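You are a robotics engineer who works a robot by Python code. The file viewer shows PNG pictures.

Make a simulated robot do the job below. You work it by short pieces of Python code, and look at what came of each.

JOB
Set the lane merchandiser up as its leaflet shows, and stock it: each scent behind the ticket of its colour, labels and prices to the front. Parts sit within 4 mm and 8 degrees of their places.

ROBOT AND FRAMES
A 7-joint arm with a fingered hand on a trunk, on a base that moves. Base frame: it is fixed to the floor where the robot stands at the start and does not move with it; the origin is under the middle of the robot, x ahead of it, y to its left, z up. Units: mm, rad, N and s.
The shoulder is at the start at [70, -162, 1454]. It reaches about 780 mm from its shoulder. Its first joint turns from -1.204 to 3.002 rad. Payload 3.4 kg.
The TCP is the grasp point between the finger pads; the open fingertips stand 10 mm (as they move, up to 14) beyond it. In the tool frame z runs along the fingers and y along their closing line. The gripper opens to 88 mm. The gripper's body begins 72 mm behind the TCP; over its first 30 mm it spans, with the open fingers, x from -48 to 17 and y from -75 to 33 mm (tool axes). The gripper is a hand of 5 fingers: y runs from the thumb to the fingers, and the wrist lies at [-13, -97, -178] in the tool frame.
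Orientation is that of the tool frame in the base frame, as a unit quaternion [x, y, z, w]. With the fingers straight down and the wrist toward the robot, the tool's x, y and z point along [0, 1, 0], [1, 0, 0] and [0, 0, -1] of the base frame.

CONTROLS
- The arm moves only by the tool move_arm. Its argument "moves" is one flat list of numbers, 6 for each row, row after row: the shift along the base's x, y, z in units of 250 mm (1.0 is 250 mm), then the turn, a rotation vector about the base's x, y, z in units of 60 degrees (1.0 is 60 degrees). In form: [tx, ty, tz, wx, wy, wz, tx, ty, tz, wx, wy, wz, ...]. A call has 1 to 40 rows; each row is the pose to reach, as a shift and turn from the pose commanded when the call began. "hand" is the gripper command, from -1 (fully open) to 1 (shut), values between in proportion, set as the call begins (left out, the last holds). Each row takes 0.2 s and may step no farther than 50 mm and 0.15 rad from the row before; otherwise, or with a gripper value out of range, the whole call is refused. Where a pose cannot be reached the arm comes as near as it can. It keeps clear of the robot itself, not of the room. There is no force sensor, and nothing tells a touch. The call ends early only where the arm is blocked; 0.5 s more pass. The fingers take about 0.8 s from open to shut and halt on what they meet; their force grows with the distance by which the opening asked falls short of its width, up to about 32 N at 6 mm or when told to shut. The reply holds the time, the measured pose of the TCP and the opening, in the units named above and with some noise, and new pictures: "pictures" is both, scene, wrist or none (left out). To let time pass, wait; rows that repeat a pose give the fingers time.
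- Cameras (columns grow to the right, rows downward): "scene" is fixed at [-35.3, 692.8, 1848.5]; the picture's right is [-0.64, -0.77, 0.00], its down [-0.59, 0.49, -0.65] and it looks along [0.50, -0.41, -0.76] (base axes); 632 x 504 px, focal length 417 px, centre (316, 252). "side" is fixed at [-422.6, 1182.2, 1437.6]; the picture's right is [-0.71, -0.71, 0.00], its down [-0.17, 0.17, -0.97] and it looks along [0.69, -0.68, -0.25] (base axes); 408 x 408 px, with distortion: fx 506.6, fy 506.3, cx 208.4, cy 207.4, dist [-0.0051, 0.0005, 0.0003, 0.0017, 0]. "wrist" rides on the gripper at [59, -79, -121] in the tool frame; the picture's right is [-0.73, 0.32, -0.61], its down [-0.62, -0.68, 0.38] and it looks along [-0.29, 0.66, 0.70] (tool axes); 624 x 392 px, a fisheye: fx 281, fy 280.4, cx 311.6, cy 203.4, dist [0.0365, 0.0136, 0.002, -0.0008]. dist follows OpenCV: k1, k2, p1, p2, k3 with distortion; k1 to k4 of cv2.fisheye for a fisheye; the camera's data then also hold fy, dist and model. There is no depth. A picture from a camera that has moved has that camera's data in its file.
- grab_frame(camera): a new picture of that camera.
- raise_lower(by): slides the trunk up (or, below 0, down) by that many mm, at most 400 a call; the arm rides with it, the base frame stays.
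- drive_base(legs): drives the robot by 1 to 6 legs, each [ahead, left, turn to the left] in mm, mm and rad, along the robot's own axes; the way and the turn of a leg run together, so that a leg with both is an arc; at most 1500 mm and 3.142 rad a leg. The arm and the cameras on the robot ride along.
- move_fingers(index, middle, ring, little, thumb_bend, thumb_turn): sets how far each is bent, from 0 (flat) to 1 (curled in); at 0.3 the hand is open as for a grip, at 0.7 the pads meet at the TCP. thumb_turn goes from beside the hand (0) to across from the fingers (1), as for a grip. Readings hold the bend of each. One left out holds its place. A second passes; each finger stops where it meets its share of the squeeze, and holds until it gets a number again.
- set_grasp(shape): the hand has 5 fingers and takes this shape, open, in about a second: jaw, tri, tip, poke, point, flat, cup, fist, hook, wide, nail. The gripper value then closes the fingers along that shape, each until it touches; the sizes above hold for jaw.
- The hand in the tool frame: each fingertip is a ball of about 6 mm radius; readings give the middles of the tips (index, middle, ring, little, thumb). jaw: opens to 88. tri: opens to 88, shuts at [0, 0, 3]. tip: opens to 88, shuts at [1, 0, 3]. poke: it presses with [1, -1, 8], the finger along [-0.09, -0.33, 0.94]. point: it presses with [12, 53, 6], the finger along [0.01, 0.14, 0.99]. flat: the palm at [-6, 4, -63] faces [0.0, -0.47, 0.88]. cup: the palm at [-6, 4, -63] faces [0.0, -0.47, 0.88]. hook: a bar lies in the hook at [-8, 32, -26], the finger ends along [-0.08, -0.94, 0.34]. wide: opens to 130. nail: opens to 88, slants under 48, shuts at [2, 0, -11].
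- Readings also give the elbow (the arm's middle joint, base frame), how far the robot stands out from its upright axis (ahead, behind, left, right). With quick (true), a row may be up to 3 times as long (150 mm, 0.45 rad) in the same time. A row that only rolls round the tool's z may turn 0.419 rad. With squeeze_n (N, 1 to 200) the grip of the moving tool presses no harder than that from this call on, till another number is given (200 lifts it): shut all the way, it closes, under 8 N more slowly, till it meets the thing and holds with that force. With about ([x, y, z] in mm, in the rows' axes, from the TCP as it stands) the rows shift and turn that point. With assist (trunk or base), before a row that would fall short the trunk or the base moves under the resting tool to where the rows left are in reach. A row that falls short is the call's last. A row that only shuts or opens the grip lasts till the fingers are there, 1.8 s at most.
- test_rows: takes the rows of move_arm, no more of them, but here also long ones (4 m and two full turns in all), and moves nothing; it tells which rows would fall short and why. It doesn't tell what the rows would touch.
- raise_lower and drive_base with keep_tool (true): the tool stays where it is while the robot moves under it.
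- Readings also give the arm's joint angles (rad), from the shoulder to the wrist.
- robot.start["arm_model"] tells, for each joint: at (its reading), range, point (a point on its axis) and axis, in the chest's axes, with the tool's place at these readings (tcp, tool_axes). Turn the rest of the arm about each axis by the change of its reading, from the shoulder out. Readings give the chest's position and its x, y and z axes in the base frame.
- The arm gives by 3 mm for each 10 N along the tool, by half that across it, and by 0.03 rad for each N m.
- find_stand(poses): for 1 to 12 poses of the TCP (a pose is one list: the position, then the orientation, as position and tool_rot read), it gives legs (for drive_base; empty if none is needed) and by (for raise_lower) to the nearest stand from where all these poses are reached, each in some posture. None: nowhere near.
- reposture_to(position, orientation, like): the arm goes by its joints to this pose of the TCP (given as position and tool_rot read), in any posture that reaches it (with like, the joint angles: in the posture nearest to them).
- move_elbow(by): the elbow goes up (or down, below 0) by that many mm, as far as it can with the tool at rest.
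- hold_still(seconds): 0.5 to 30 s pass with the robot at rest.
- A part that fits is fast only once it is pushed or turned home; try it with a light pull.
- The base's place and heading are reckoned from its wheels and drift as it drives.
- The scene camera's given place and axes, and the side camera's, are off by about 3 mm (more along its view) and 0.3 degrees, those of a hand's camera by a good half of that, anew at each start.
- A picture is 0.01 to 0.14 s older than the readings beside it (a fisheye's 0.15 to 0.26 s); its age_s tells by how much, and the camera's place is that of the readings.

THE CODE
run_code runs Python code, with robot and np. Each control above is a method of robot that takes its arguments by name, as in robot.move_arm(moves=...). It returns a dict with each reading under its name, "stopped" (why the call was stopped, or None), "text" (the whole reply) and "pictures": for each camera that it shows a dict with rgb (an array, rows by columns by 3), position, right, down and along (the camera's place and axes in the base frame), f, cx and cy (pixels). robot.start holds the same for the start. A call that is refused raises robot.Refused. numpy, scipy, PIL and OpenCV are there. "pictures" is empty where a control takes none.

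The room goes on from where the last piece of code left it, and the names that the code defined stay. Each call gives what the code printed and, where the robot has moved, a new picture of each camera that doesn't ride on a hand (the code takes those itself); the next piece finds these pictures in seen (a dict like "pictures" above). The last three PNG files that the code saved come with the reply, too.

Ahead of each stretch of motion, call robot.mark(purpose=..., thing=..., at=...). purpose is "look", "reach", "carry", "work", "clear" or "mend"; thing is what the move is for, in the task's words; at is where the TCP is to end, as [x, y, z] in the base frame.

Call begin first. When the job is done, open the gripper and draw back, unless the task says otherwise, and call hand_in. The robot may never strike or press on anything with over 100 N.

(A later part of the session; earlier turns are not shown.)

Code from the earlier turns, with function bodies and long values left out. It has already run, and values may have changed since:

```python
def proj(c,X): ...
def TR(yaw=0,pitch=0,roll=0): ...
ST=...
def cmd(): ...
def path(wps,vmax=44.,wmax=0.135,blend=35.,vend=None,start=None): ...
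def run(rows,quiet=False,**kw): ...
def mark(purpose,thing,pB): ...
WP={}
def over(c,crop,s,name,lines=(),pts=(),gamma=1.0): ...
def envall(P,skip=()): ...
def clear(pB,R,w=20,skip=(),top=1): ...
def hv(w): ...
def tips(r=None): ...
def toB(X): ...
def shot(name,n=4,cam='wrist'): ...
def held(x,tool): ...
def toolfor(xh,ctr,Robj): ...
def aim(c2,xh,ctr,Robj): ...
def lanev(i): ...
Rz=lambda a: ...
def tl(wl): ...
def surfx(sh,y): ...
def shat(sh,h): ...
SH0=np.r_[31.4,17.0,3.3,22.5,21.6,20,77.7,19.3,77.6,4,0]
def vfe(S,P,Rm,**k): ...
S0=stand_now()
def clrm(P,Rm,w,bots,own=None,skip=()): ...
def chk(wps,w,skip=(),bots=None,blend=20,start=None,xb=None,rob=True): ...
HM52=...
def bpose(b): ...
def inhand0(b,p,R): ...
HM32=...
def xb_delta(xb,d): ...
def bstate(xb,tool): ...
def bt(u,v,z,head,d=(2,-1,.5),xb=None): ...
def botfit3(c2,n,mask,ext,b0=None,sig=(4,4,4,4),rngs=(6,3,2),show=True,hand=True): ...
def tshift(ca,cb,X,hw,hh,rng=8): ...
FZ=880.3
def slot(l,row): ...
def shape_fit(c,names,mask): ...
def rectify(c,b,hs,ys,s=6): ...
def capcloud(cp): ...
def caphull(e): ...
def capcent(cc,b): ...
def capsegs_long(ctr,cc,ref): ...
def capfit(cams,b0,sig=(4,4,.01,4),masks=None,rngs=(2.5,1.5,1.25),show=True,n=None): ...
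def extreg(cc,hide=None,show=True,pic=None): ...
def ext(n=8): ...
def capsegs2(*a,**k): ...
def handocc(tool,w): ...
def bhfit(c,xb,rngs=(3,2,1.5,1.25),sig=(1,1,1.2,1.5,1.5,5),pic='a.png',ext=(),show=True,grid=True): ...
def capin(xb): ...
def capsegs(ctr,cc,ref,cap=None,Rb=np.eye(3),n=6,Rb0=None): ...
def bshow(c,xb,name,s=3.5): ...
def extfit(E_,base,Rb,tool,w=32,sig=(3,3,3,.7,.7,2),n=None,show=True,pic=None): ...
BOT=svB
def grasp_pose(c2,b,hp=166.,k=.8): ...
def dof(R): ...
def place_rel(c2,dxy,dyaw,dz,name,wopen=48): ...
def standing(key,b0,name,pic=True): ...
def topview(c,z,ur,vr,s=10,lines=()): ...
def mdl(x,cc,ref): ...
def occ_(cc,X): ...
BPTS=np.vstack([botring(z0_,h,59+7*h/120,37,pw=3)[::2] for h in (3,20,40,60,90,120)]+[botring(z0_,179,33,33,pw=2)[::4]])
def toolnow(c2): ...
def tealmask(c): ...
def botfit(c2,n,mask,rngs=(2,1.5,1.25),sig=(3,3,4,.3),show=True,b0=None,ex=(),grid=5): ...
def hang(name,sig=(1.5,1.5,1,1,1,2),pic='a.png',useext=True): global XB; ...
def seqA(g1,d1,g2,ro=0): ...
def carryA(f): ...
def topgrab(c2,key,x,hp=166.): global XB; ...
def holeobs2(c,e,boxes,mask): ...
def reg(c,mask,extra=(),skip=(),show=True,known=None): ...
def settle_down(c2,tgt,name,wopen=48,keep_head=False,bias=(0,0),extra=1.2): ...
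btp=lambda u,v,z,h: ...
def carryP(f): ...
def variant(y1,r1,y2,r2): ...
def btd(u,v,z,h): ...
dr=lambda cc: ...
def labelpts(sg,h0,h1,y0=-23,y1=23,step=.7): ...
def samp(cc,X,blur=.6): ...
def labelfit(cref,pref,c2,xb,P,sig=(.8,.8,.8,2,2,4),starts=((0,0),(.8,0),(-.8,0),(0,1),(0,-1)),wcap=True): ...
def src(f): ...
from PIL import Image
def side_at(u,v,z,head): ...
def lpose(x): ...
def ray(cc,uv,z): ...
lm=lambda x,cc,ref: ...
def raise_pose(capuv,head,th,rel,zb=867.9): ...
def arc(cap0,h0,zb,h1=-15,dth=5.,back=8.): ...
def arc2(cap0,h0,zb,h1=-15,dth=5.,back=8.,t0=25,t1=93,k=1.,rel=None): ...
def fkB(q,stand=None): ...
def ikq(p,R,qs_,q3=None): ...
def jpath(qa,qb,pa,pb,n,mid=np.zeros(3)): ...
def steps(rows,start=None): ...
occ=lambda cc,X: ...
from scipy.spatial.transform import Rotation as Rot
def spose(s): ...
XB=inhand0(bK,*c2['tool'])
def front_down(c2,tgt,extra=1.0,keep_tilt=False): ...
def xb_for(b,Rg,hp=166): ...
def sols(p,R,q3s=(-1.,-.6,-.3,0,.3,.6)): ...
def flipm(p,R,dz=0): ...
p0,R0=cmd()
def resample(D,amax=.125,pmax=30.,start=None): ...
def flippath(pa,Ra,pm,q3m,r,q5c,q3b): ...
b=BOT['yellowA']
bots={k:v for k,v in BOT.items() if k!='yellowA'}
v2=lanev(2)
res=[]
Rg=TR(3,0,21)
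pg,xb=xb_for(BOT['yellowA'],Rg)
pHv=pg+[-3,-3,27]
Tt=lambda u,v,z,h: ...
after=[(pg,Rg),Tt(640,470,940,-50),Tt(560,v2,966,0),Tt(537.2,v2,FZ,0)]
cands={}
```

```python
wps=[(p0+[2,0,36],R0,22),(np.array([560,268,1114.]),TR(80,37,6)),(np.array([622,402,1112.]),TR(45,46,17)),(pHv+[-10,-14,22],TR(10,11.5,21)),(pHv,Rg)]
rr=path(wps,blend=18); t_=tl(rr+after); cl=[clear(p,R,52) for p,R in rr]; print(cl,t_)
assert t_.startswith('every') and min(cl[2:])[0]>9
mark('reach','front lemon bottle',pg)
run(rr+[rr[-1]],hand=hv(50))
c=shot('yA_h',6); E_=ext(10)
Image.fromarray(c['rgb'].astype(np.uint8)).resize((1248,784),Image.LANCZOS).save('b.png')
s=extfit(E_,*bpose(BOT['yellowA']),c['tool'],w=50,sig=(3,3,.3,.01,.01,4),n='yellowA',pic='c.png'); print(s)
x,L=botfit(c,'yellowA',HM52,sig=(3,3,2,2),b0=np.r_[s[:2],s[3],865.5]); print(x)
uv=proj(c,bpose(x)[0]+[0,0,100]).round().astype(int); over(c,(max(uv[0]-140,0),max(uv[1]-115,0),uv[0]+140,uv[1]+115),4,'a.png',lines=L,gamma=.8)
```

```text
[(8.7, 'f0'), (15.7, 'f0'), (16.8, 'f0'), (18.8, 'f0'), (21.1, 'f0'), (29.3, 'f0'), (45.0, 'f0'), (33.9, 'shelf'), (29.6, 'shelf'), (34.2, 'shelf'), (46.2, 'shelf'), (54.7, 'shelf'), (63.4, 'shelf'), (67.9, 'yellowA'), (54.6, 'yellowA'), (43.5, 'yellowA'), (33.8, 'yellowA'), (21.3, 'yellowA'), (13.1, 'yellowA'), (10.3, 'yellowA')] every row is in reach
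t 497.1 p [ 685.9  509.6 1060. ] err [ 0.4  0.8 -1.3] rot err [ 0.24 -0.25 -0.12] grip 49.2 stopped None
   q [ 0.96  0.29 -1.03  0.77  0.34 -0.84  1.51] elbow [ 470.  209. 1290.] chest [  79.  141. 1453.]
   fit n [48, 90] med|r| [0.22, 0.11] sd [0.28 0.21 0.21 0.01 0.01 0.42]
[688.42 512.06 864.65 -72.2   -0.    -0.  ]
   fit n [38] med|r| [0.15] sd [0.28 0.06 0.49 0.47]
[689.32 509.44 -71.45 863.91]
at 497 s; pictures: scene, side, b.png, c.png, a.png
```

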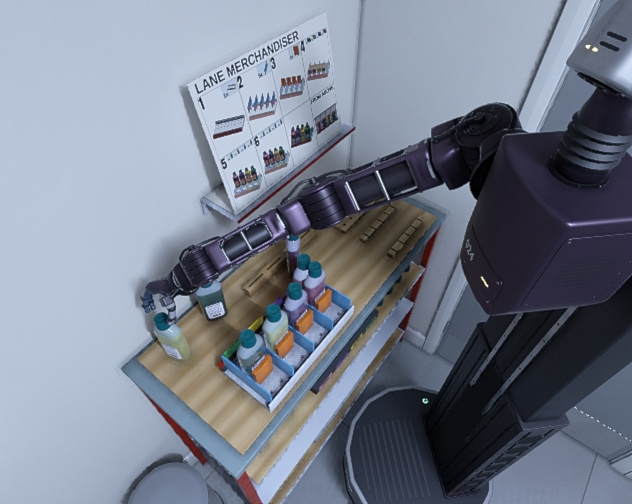

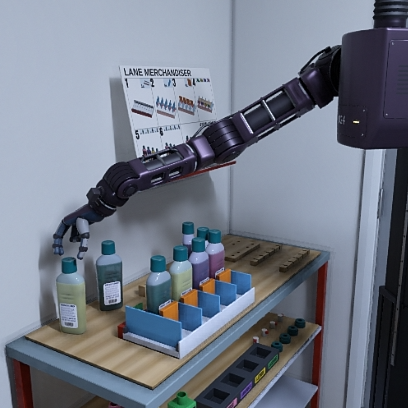

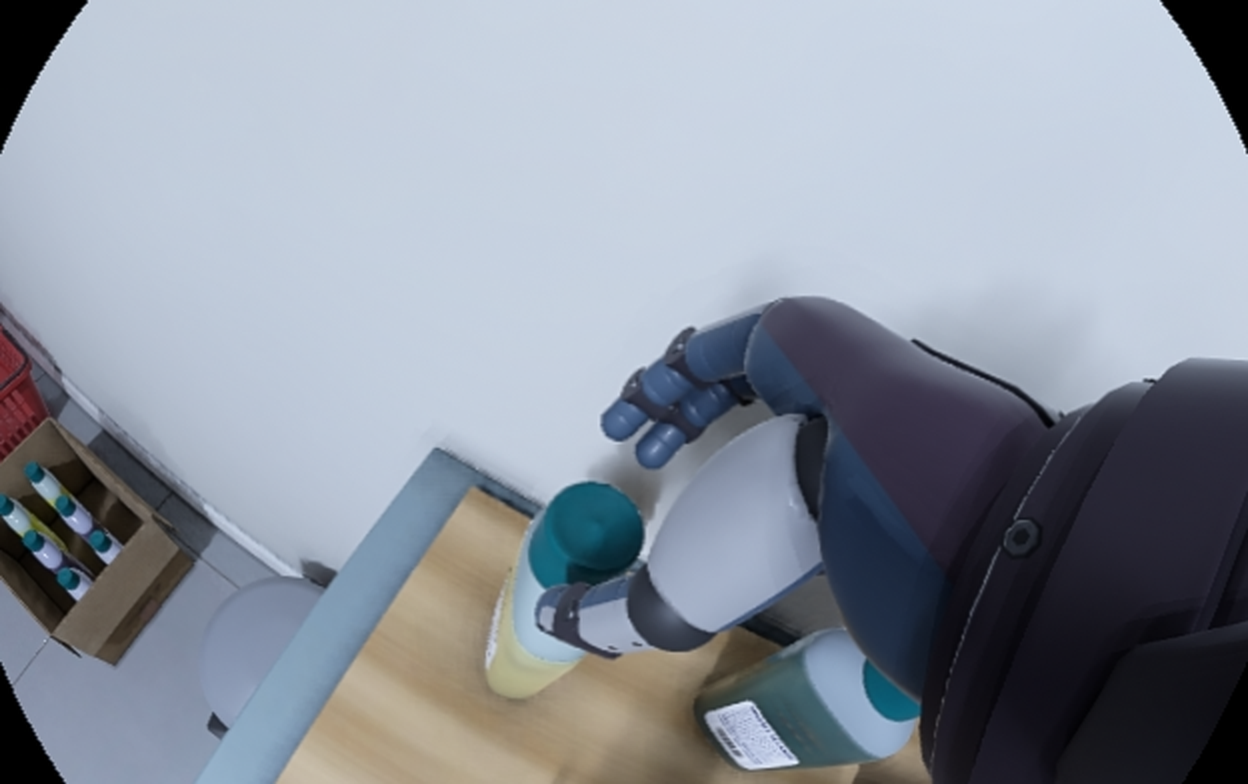

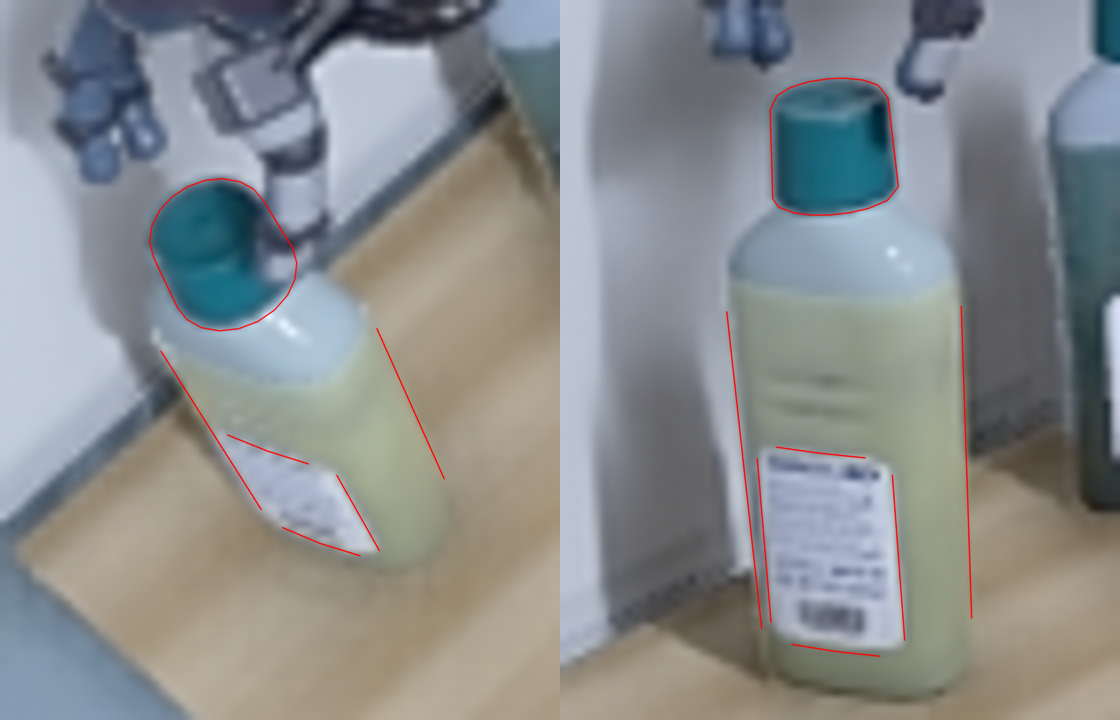

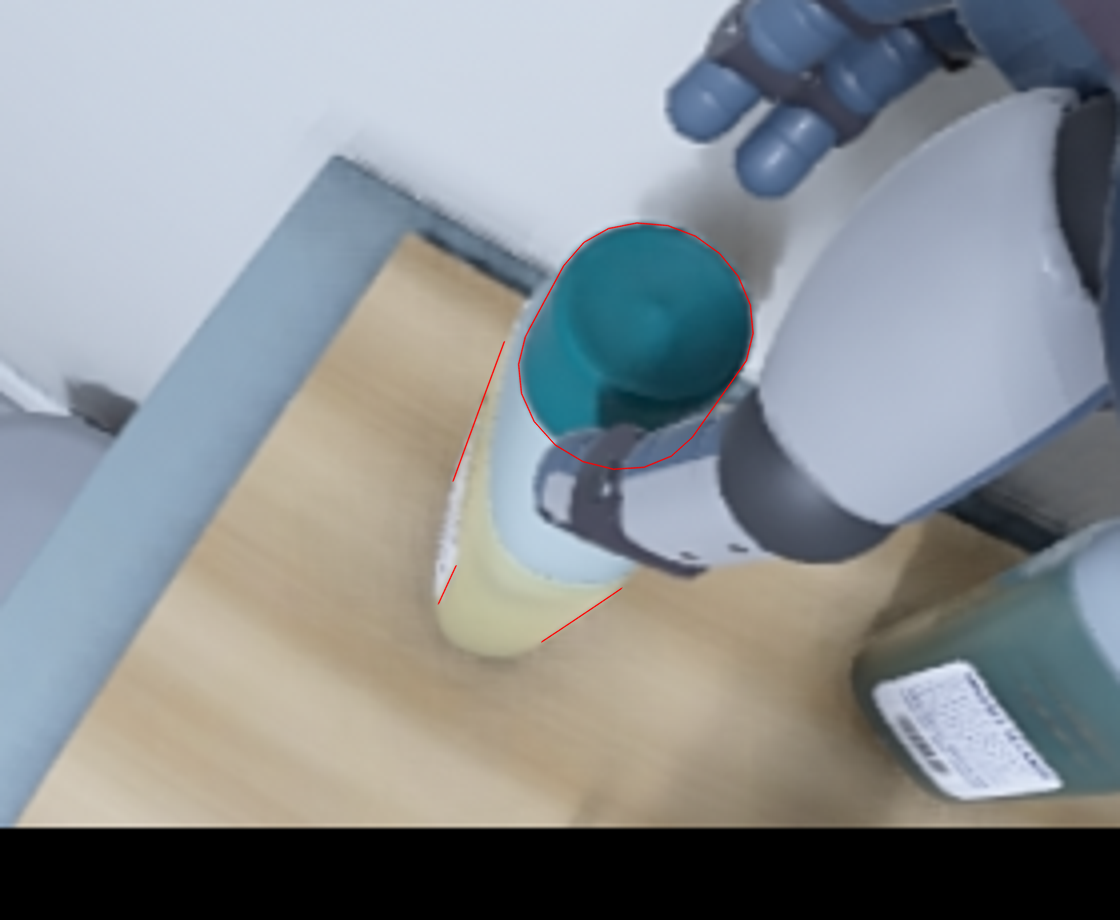

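```python
BOT['yellowA']=np.array([689.3,509.4,-72.,864.3])
mark('reach','front lemon bottle',pg)
b,p,R,dC=topgrab(c,'yellowA',np.array([689.3,509.4,-72.]),hp=165.5)
c1=shot('yA_g',4)
X_=bhfit(c1,XB,grid=False,rngs=(3,2,1.5,1.25),sig=(1.5,1.5,1,.3,.3,1.5),pic='a.png'); print(capin(X_),bstate(X_,c1['tool']))
p0,R0=cmd(); d_=(2.6,-.3,-1.2)
wp=[(p0+[0,0,6],R0,6),(p0+[-3,-2,30],R0,18),bt(655,485,940,-52,d_),bt(600,425,966,-22,d_),bt(555,v2+10,967,0,d_),bt(547,v2,962,0,d_),bt(544.5,v2,935,0,d_)+(20,),bt(543,v2,905,0,d_)+(12,)]
rows=chk(wp,32,xb=XB,blend=12)
for r_ in rows:
    b_,Rb=held(XB,(r_[0]-d_,r_[1])); d=envall(b_+BPTS@Rb.T,('bench',)); print(b_.round(),min((round(float(v.min()),1),k) for k,v in d.items()))
```

```text
t 498.9 p [ 688.8  509.7 1035.1] err [0.3 0.9 0.3] rot err [ 0.09 -0.08 -0.08] grip 49.2 stopped None
   q [ 0.96  0.22 -1.02  0.58  0.34 -0.72  1.48] elbow [ 454.  226. 1285.] chest [  79.  141. 1453.]
   cap in tool before closing [-2.5  1.1  4.3]
   tips [[8.5, 18.8, 3.1], [-6.9, 18.9, 2.7], [-20.5, -6.2, -48.1], [-29.9, -7.4, -53.7], [-0.2, -21.7, 1.8]] bend [0.59, 0.59, 0.96, 0.97, 0.56, 1.0] w 28.6
   fit n [41] med|r| [0.23] sd [0.12 0.42 0.57 0.21 0.08 0.35]
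   change in hand [-0.44 -0.48  1.08  0.13  0.23 -0.03]
[-1.8  0.5  3.5] [687.69 509.18 864.21 -72.07   0.38   0.  ]
rows 18 hand (24.6, 'b2') at row 17, ik 0.28 at row 0 bottle (5.9, 'r2') at row 15 forearm axis (90, 'shelf') | every row is in reach
[687. 508. 871.] (65.3, 'wall')
[685. 506. 888.] (67.3, 'wall')
[681. 504. 899.] (70.9, 'wall')
[673. 498. 913.] (65.9, 'rail')
[661. 490. 930.] (62.8, 'r3')
[649. 478. 943.] (51.6, 'r3')
[635. 463. 950.] (42.5, 'r3')
[621. 447. 956.] (39.2, 'r3')
[606. 432. 963.] (34.2, 'd3')
[591. 413. 966.] (24.0, 'd3')
[576. 391. 967.] (23.6, 'd3')
[562. 372. 967.] (23.9, 'd3')
[552. 357. 964.] (17.5, 'b2')
[546. 351. 951.] (10.9, 'd2')
[545. 351. 936.] (7.5, 'd2')
[544. 351. 925.] (7.0, 'd2')
[543. 351. 913.] (7.0, 'd2')
[543. 351. 905.] (6.5, 'd2')
at 500 s; pictures: scene, side, a.png
```

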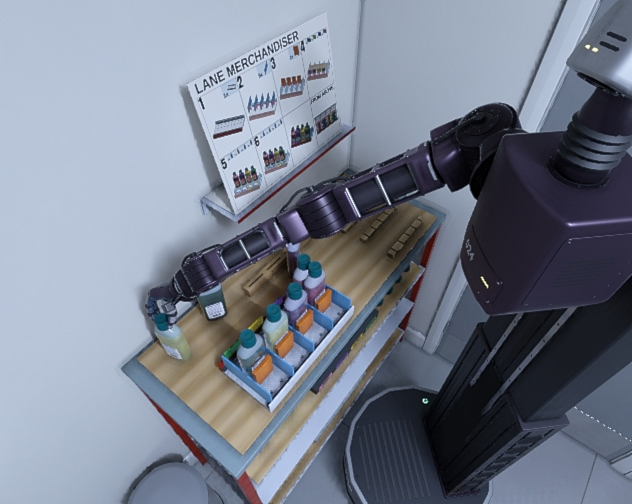

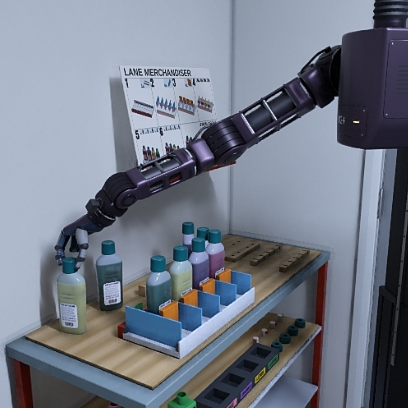

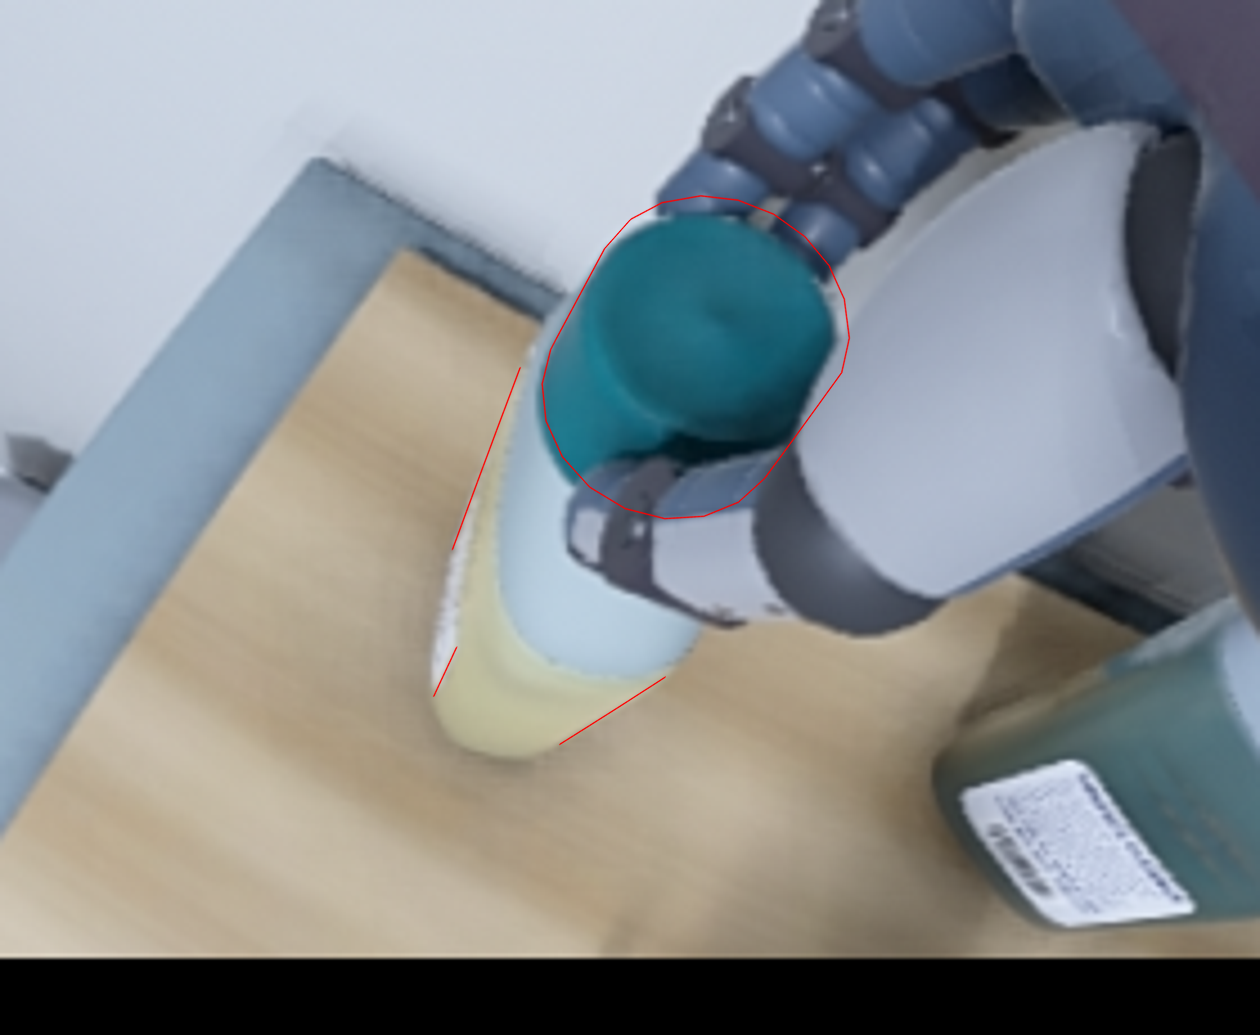

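```python
mark('carry','front lemon bottle',bt(537.2,v2,FZ,0,d_)[0])
run([(p0+[0,0,2],R0),(p0+[0,0,6],R0)]); tips()
c1=shot('yA_l',6); E_=ext(10)
X_=bhfit(c1,XB,grid=True,rngs=(3,2,1.5,1.25),sig=(2,2,2,1.5,1.5,1.5),pic='a.png'); print(capin(X_),bstate(X_,c1['tool']))
s=extfit(E_,*spose(np.r_[688.4,512,870,-72,0,0]),c1['tool'],w=32,sig=(4,4,3,2,2,3),pic='c.png'); print(s)
```

```text
t 501.1 p [ 688.7  508.5 1039.7] err [ 0.2 -0.3 -1.1] rot err [-0.2   0.29 -0.18] grip 26.5 stopped None
   q [ 0.96  0.24 -1.02  0.63  0.35 -0.75  1.48] elbow [ 460.  220. 1289.] chest [  80.  141. 1453.]
   tips [[7.6, 18.4, 2.9], [-8.4, 17.8, 2.5], [-20.5, -6.2, -53.2], [-29.7, -6.0, -58.4], [-0.4, -20.9, 1.8]] bend [0.59, 0.59, 1.0, 1.0, 0.55, 1.0] w 26.5
   fit n [44] med|r| [0.11] sd [0.12 0.43 0.63 0.26 0.1  0.32]
   change in hand [-0.11 -0.5  -1.18 -0.05  1.33 -1.43]
[-2.9  0.6  5.4] [685.68 510.59 867.57 -73.36   0.9   -0.91]
   fit n [43, 75] med|r| [0.15, 0.13] sd [0.66 0.4  0.37 0.23 0.39 0.42]
[684.35 515.17 869.99 -73.29   0.69  -1.79]
at 501 s; pictures: scene, side, a.png, c.png
```

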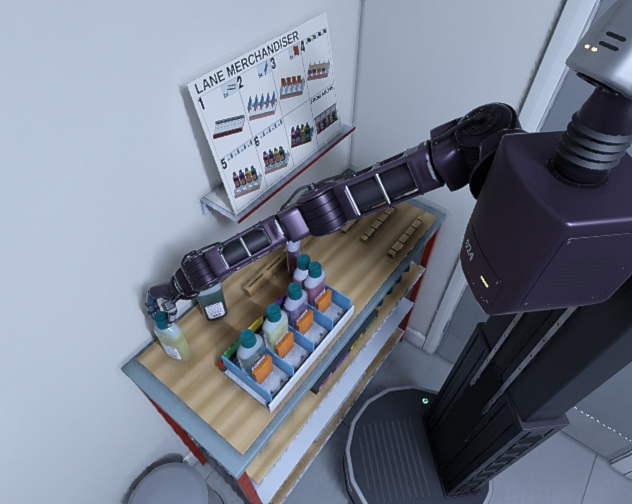

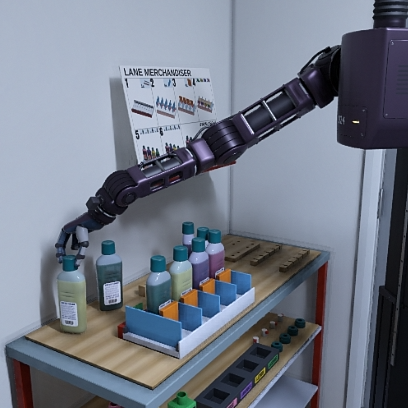

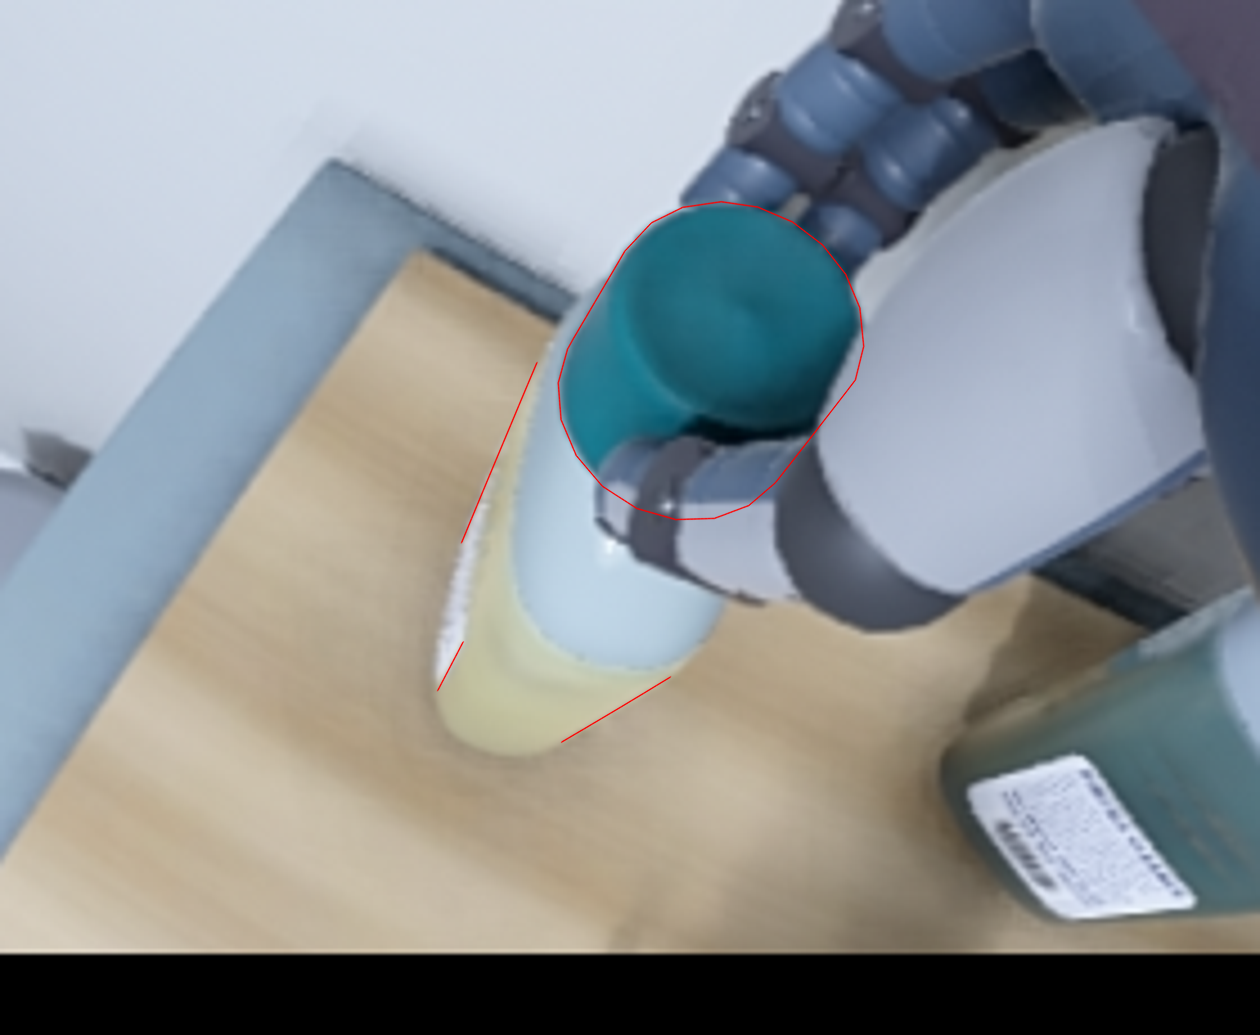

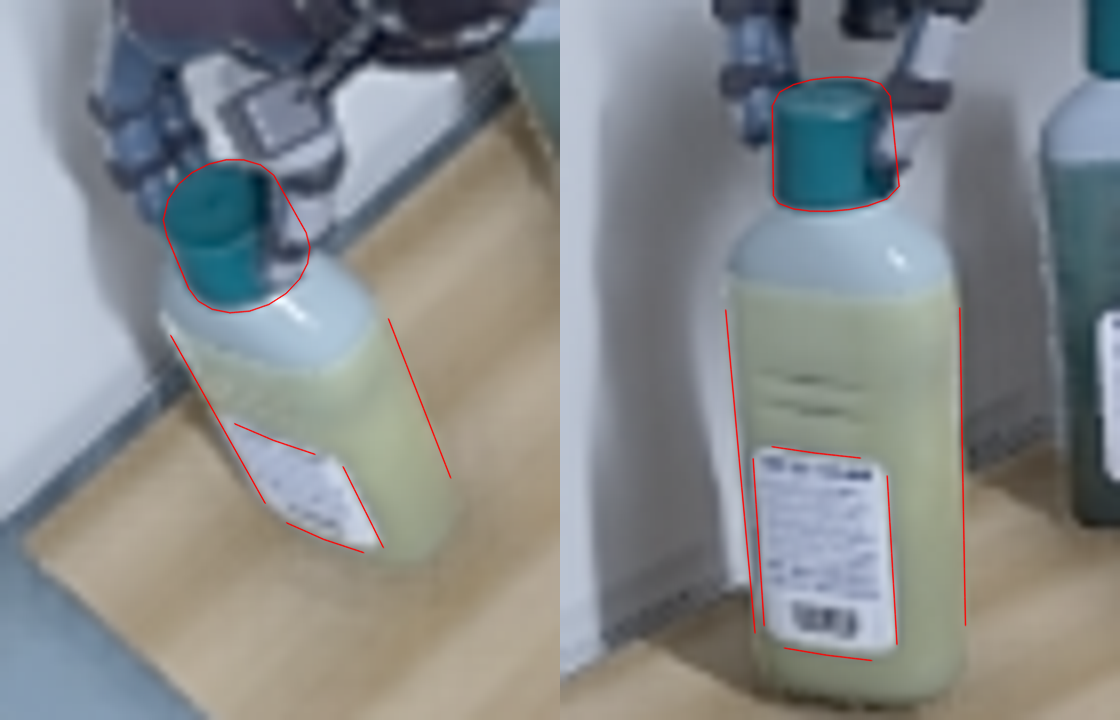

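```python
XB=xb_delta(X_,np.array([0,0,1.,0,0,0])) if False else X_
b_,Rb=held(XB,c1['tool']); cap=b_+Rb@[0,0,166]; _,Rb2=spose(np.r_[0,0,0,-73.3,.8,-1.5]); XB=np.r_[c1['tool'][1].T@(cap+[0,0,.8]-Rb2@[0,0,166]-c1['tool'][0]),np.degrees(Rot.from_matrix(c1['tool'][1].T@Rb2).as_rotvec())]
p0,R0=cmd(); d_=(2.4,0,-.5)
wp=[(p0+[-3,-2,26],R0,18),bt(655,485,940,-52,d_),bt(600,425,966,-22,d_),bt(556,v2+10,967,0,d_),bt(547.5,v2,962,0,d_),bt(545,v2,935,0,d_)+(20,),bt(544,v2,905,0,d_)+(12,)]
rows=chk(wp,32,xb=XB,blend=12)
run(rows+[rows[-1]]); tips()
c2=hang('f2a')
```

```text
rows 17 hand (25.8, 'b2') at row 16, ik 0.40 at row 0 bottle (5.5, 'r2') at row 15 forearm axis (93, 'shelf') | every row is in reach
t 504.9 p [ 544.   350.1 1075.8] err [-1.3 -0.6 -0. ] rot err [-0.09  0.15  0.04] grip 23.8 stopped None
   q [ 0.75  0.97 -1.14  1.59  1.54 -0.67 -0.11] elbow [ 508.    0. 1319.] chest [  79.  140. 1454.]
   tips [[7.9, 17.5, 2.5], [-8.4, 17.8, 2.5], [-21.1, -4.0, -54.8], [-31.8, -5.2, -59.1], [-0.4, -20.9, 1.8]] bend [0.6, 0.59, 1.0, 1.0, 0.55, 1.0] w 23.8
   as before [543.94 350.31 908.     0.08   0.15   0.04] 
   wrist     [542.92 352.9  907.82   1.93   0.38  -0.96] cap [ 544.   350.1 1073.8] [-2.4  0.2  5. ] 
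   with ext  [540.7  350.18 906.68  -0.64   1.21   0.13] tool-cmd [-2.  -0.7  3.5]
at 505 s; pictures: scene, side, a.png, c.png
```

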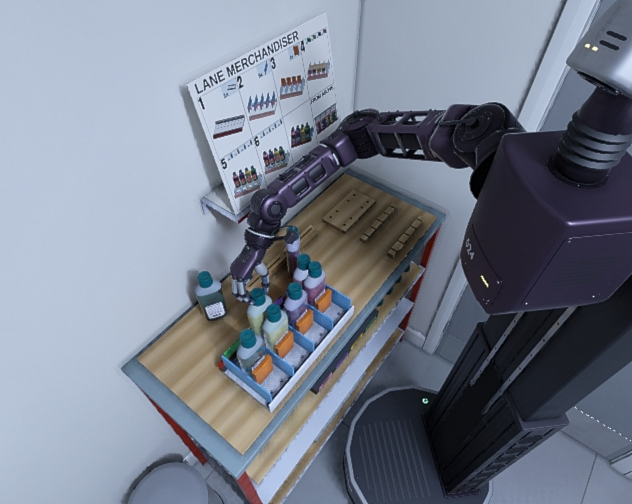

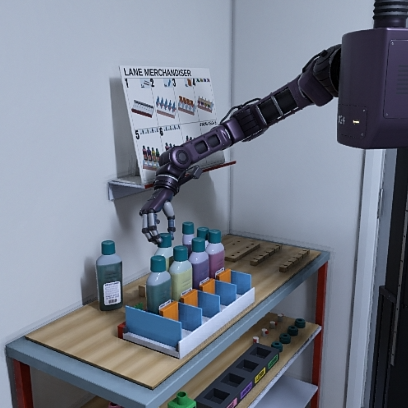

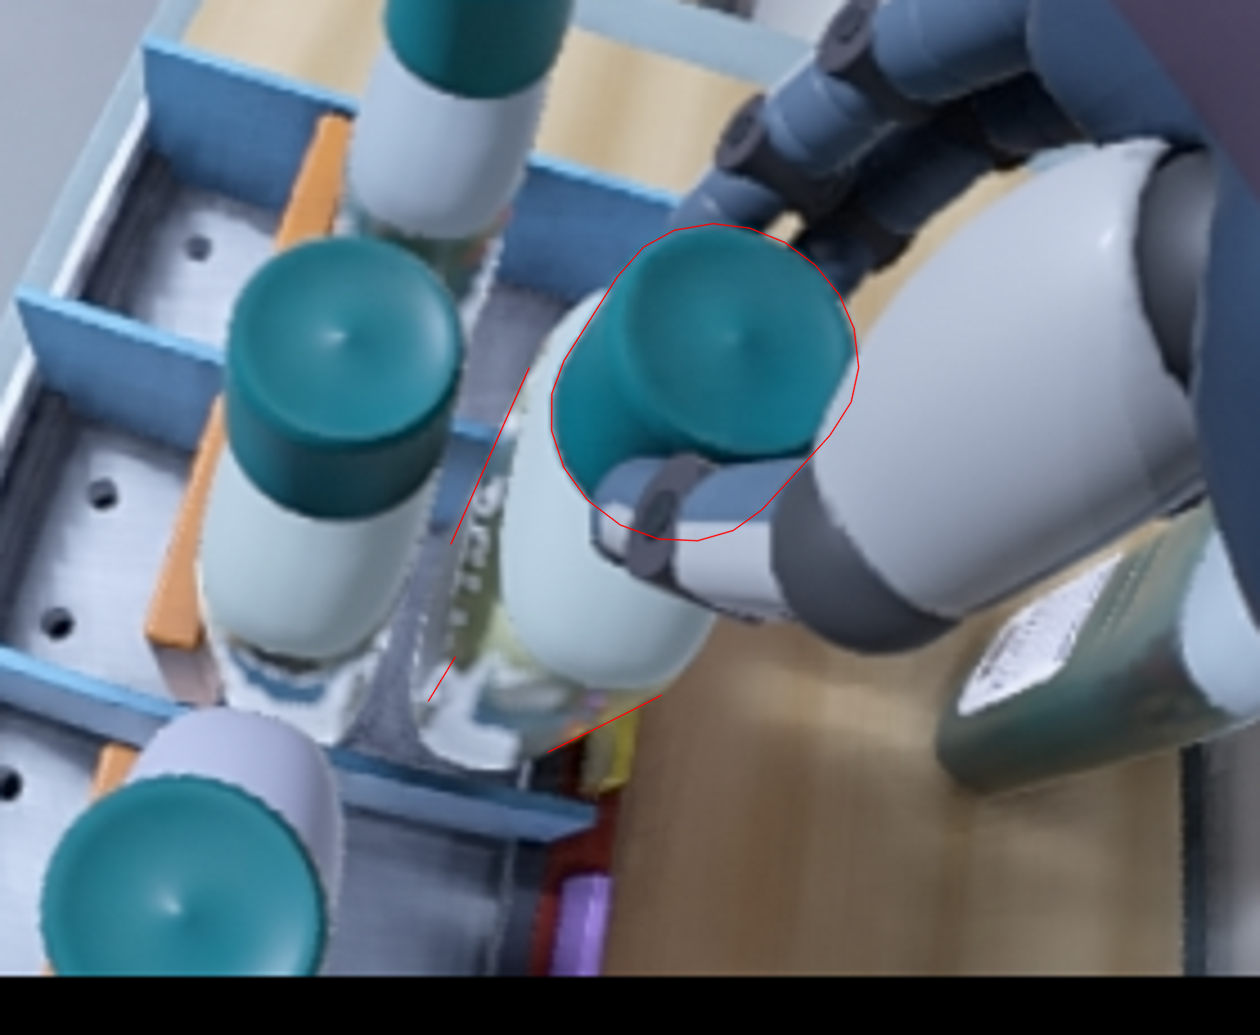

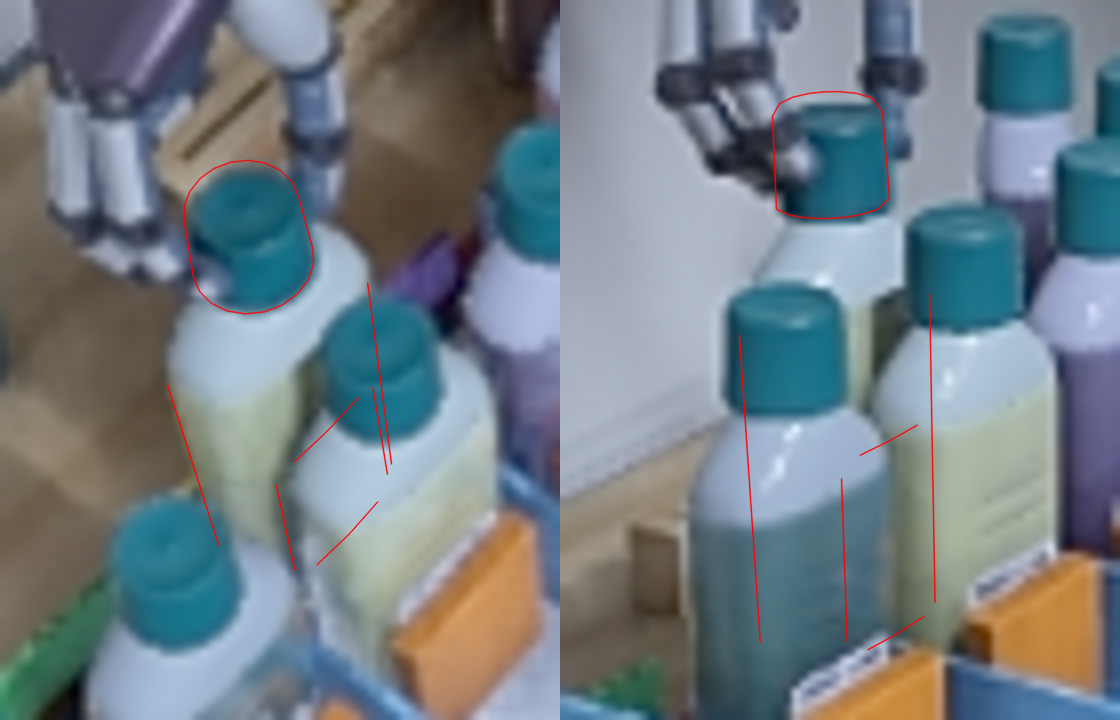

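```python
c=WP['f2a']; cl_=WP['yA_l']
c2=reg(c,HM32,extra=[held(XB,c['tool'])],known=('b1','b2','b3'))
for k in ('b1','b2','b3'):
    x,L=botfit(c2,k,HM32,show=False,grid=2,sig=(3,3,1,1)); print(k,x,BOT[k])
A1=Image.fromarray(cl_['rgb'].astype(np.uint8)).crop((220,215,330,365)).resize((660,900),Image.BICUBIC); A2=Image.fromarray(c['rgb'].astype(np.uint8)).crop((220,215,330,365)).resize((660,900),Image.BICUBIC)
from PIL import ImageDraw
im=Image.new('RGB',(1320,900)); im.paste(A1,(0,0)); im.paste(A2,(660,0)); d=ImageDraw.Draw(im)
for y in range(0,900,60): d.line([(0,y),(1320,y)],fill=(255,0,0),width=1) if y%120==0 else None
for x_ in range(0,660,120): d.line([(x_,0),(x_,900)],fill=(255,0,0)); d.line([(x_+660,0),(x_+660,900)],fill=(255,0,0))
im.save('b.png')
E_=ext(12)
s=extfit(E_,*spose(np.r_[543,350.5,904.5,0,.3,0]),c2['tool'],w=32,sig=(3,3,3,1,1,2),pic='c.png'); b_,Rb=spose(s); print(s,'cap',b_+Rb@[0,0,166])
```

```text
fit n [168] med|r| [0.15] sd [0.13 0.14 0.16 0.03 0.03 0.03]
   holes 4 start [ 2.11 -0.01 -1.77] tray off by [ 1.42  0.87 -3.55 -0.37  0.09 -0.23] tool-cmd [-2.53 -1.27  3.25]
b1 [498.04 273.82   2.   880.59] [498.1 273.8   2.  880.3]
b2 [498.08 348.88  -1.84 881.03] [498.1 349.1  -1.3 880.3]
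b3 [499.19 431.38  -2.37 879.93] [499.1 431.1  -2.5 880.3]
   fit n [24, 13] med|r| [0.21, 0.12] sd [0.47 0.52 0.52 0.6  0.82 1.94]
[542.28 349.41 904.85  -0.05   0.34   0.19] cap [ 543.27  349.96 1070.85]
at 505 s; pictures: b.png, c.png
```

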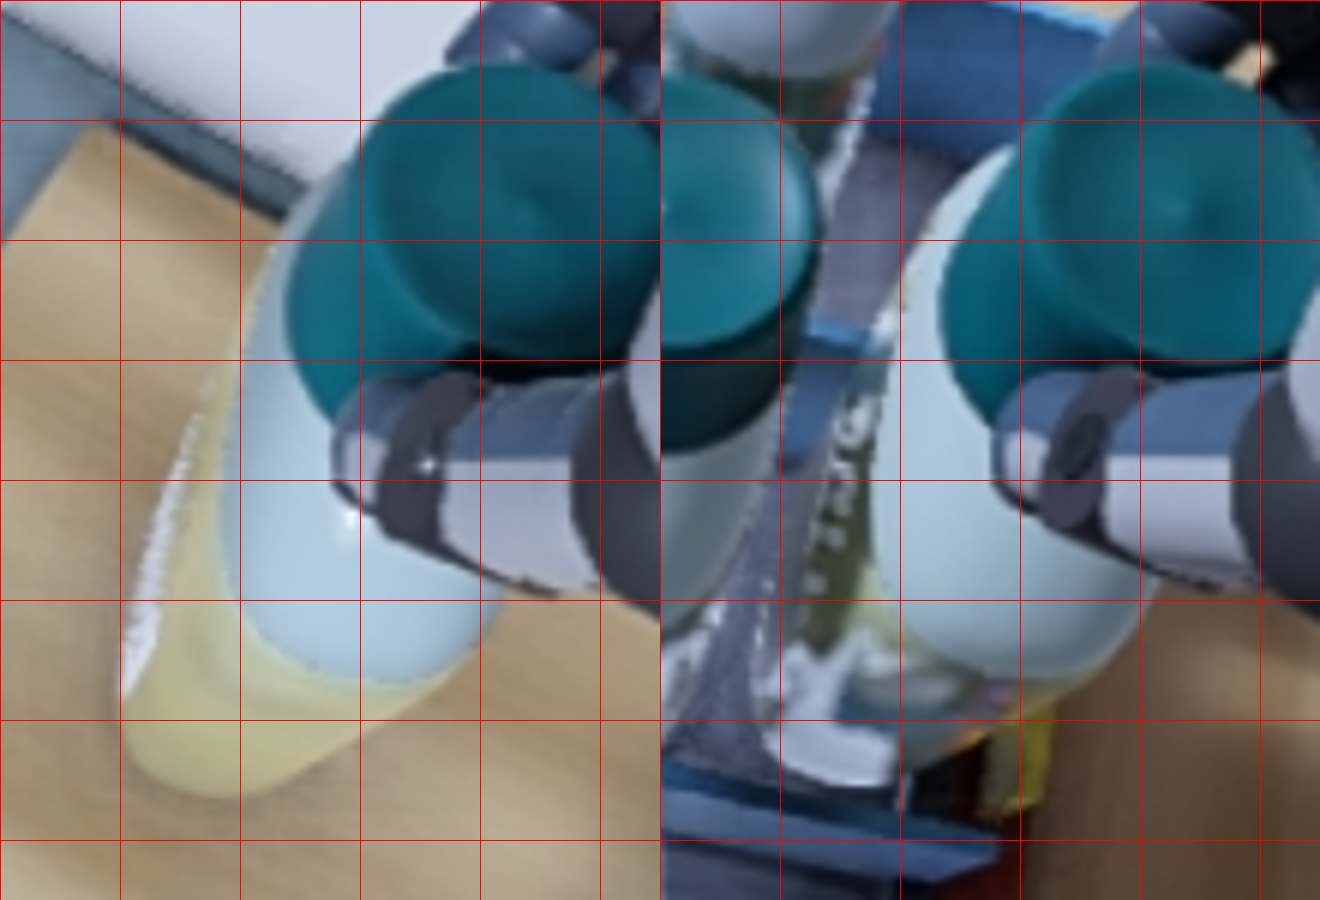

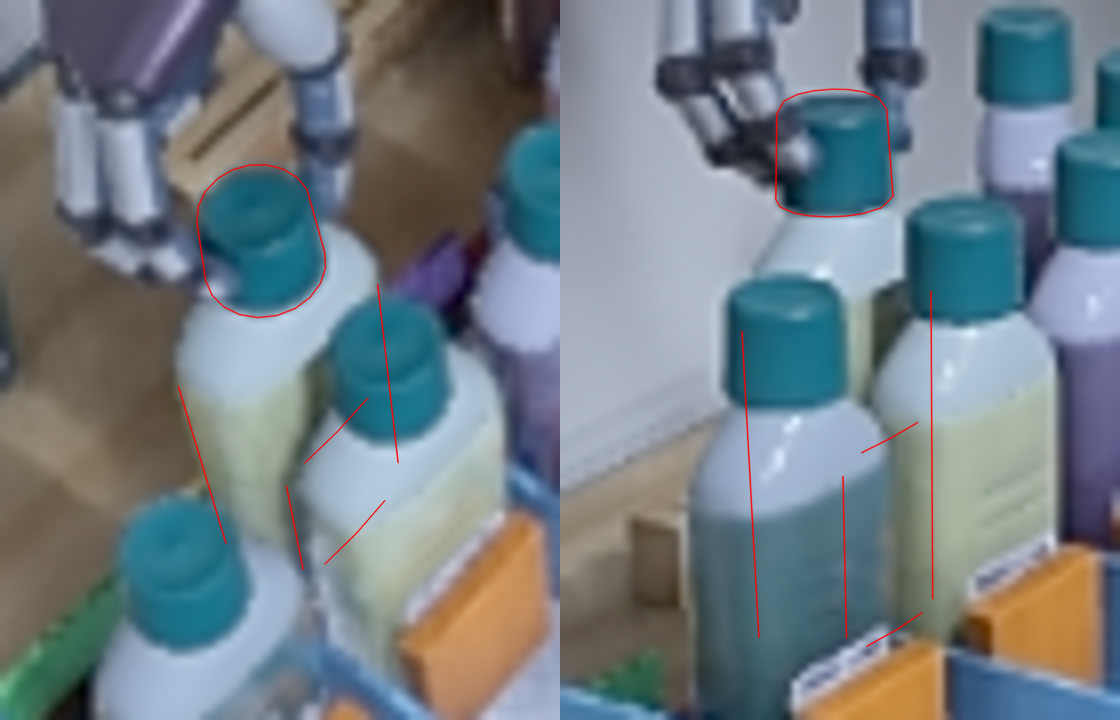

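```python
def setXB(c2,cap,head,tu,tv):
    _,Rb2=spose(np.r_[0,0,0,head,tu,tv]); T=c2['tool']; return np.r_[T[1].T@(np.array(cap)-Rb2@[0,0,166]-T[0]),np.degrees(Rot.from_matrix(T[1].T@Rb2).as_rotvec())]
XB=setXB(c2,[543.5,349.9,1072.2],0.,1.3,0.1); print(capin(XB))
p0,R0=cmd(); p,R=aim(c2,XB,[537.6,350.8,901.5],Rz(0)); print(p-p0)
goal=toB(ST['last']['position'])[:2]+(p-p0)[:2]
r=run([(p0*.35+p*.65,Rot.from_rotvec(Rot.from_matrix(R@R0.T).as_rotvec()*.8).as_matrix()@R0),(p,R)]); print('left',goal-toB(r['position'])[:2])
c=shot('f2b',6); c2=reg(c,HM32,extra=[held(XB,c['tool'])],known=('b1','b2','b3'))
print(bstate(XB,c2['tool']))
def outline(b_,Rb,hs=(3,60,125)):
    L=[]
    for h in hs:
        sh=shat(SH0,h); t=np.linspace(0,2*np.pi,41); ys=sh[0]*np.sin(t); pts=[b_+Rb@[np.sign(np.cos(a))*surfx(sh,np.clip(y,-sh[0]+1e-3,sh[0]-1e-3)),y,h] for a,y in zip(t,ys)]; L.append(pts)
    return L
L=outline(*held(XB,c2['tool']),hs=(3,125))+outline(*bpose(BOT['b2']),hs=(3,125))
over(c2,(170,215,330,365),7,'a.png',lines=L,gamma=.8)
A2=Image.fromarray(c['rgb'].astype(np.uint8)).crop((170,215,330,365)).resize((1120,1050),Image.BICUBIC); A2.save('b.png')
```

```text
[-2.8  0.5  6.3]
[-6.06  0.89 -4.72]
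t 505.8 p [ 538.   351.6 1073. ] err [-1.3 -0.   1.9] rot err [ 0.11  0.19 -0.06] grip 23.7 stopped None
   q [ 0.74  0.97 -1.15  1.62  1.48 -0.64 -0.06] elbow [ 512.    1. 1320.] chest [  79.  140. 1454.]
left [-0.03 -0.62]
   fit n [158] med|r| [0.17] sd [0.14 0.14 0.16 0.03 0.03 0.04]
   holes 4 start [ 2.12 -0.01 -1.72] tray off by [ 1.27  0.47 -1.51  0.01 -0.23 -0.25] tool-cmd [-3.09  0.02  1.62]
[536.23 351.46 899.86  -0.07   0.26   0.21]
at 506 s; pictures: scene, side, a.png, b.png
```

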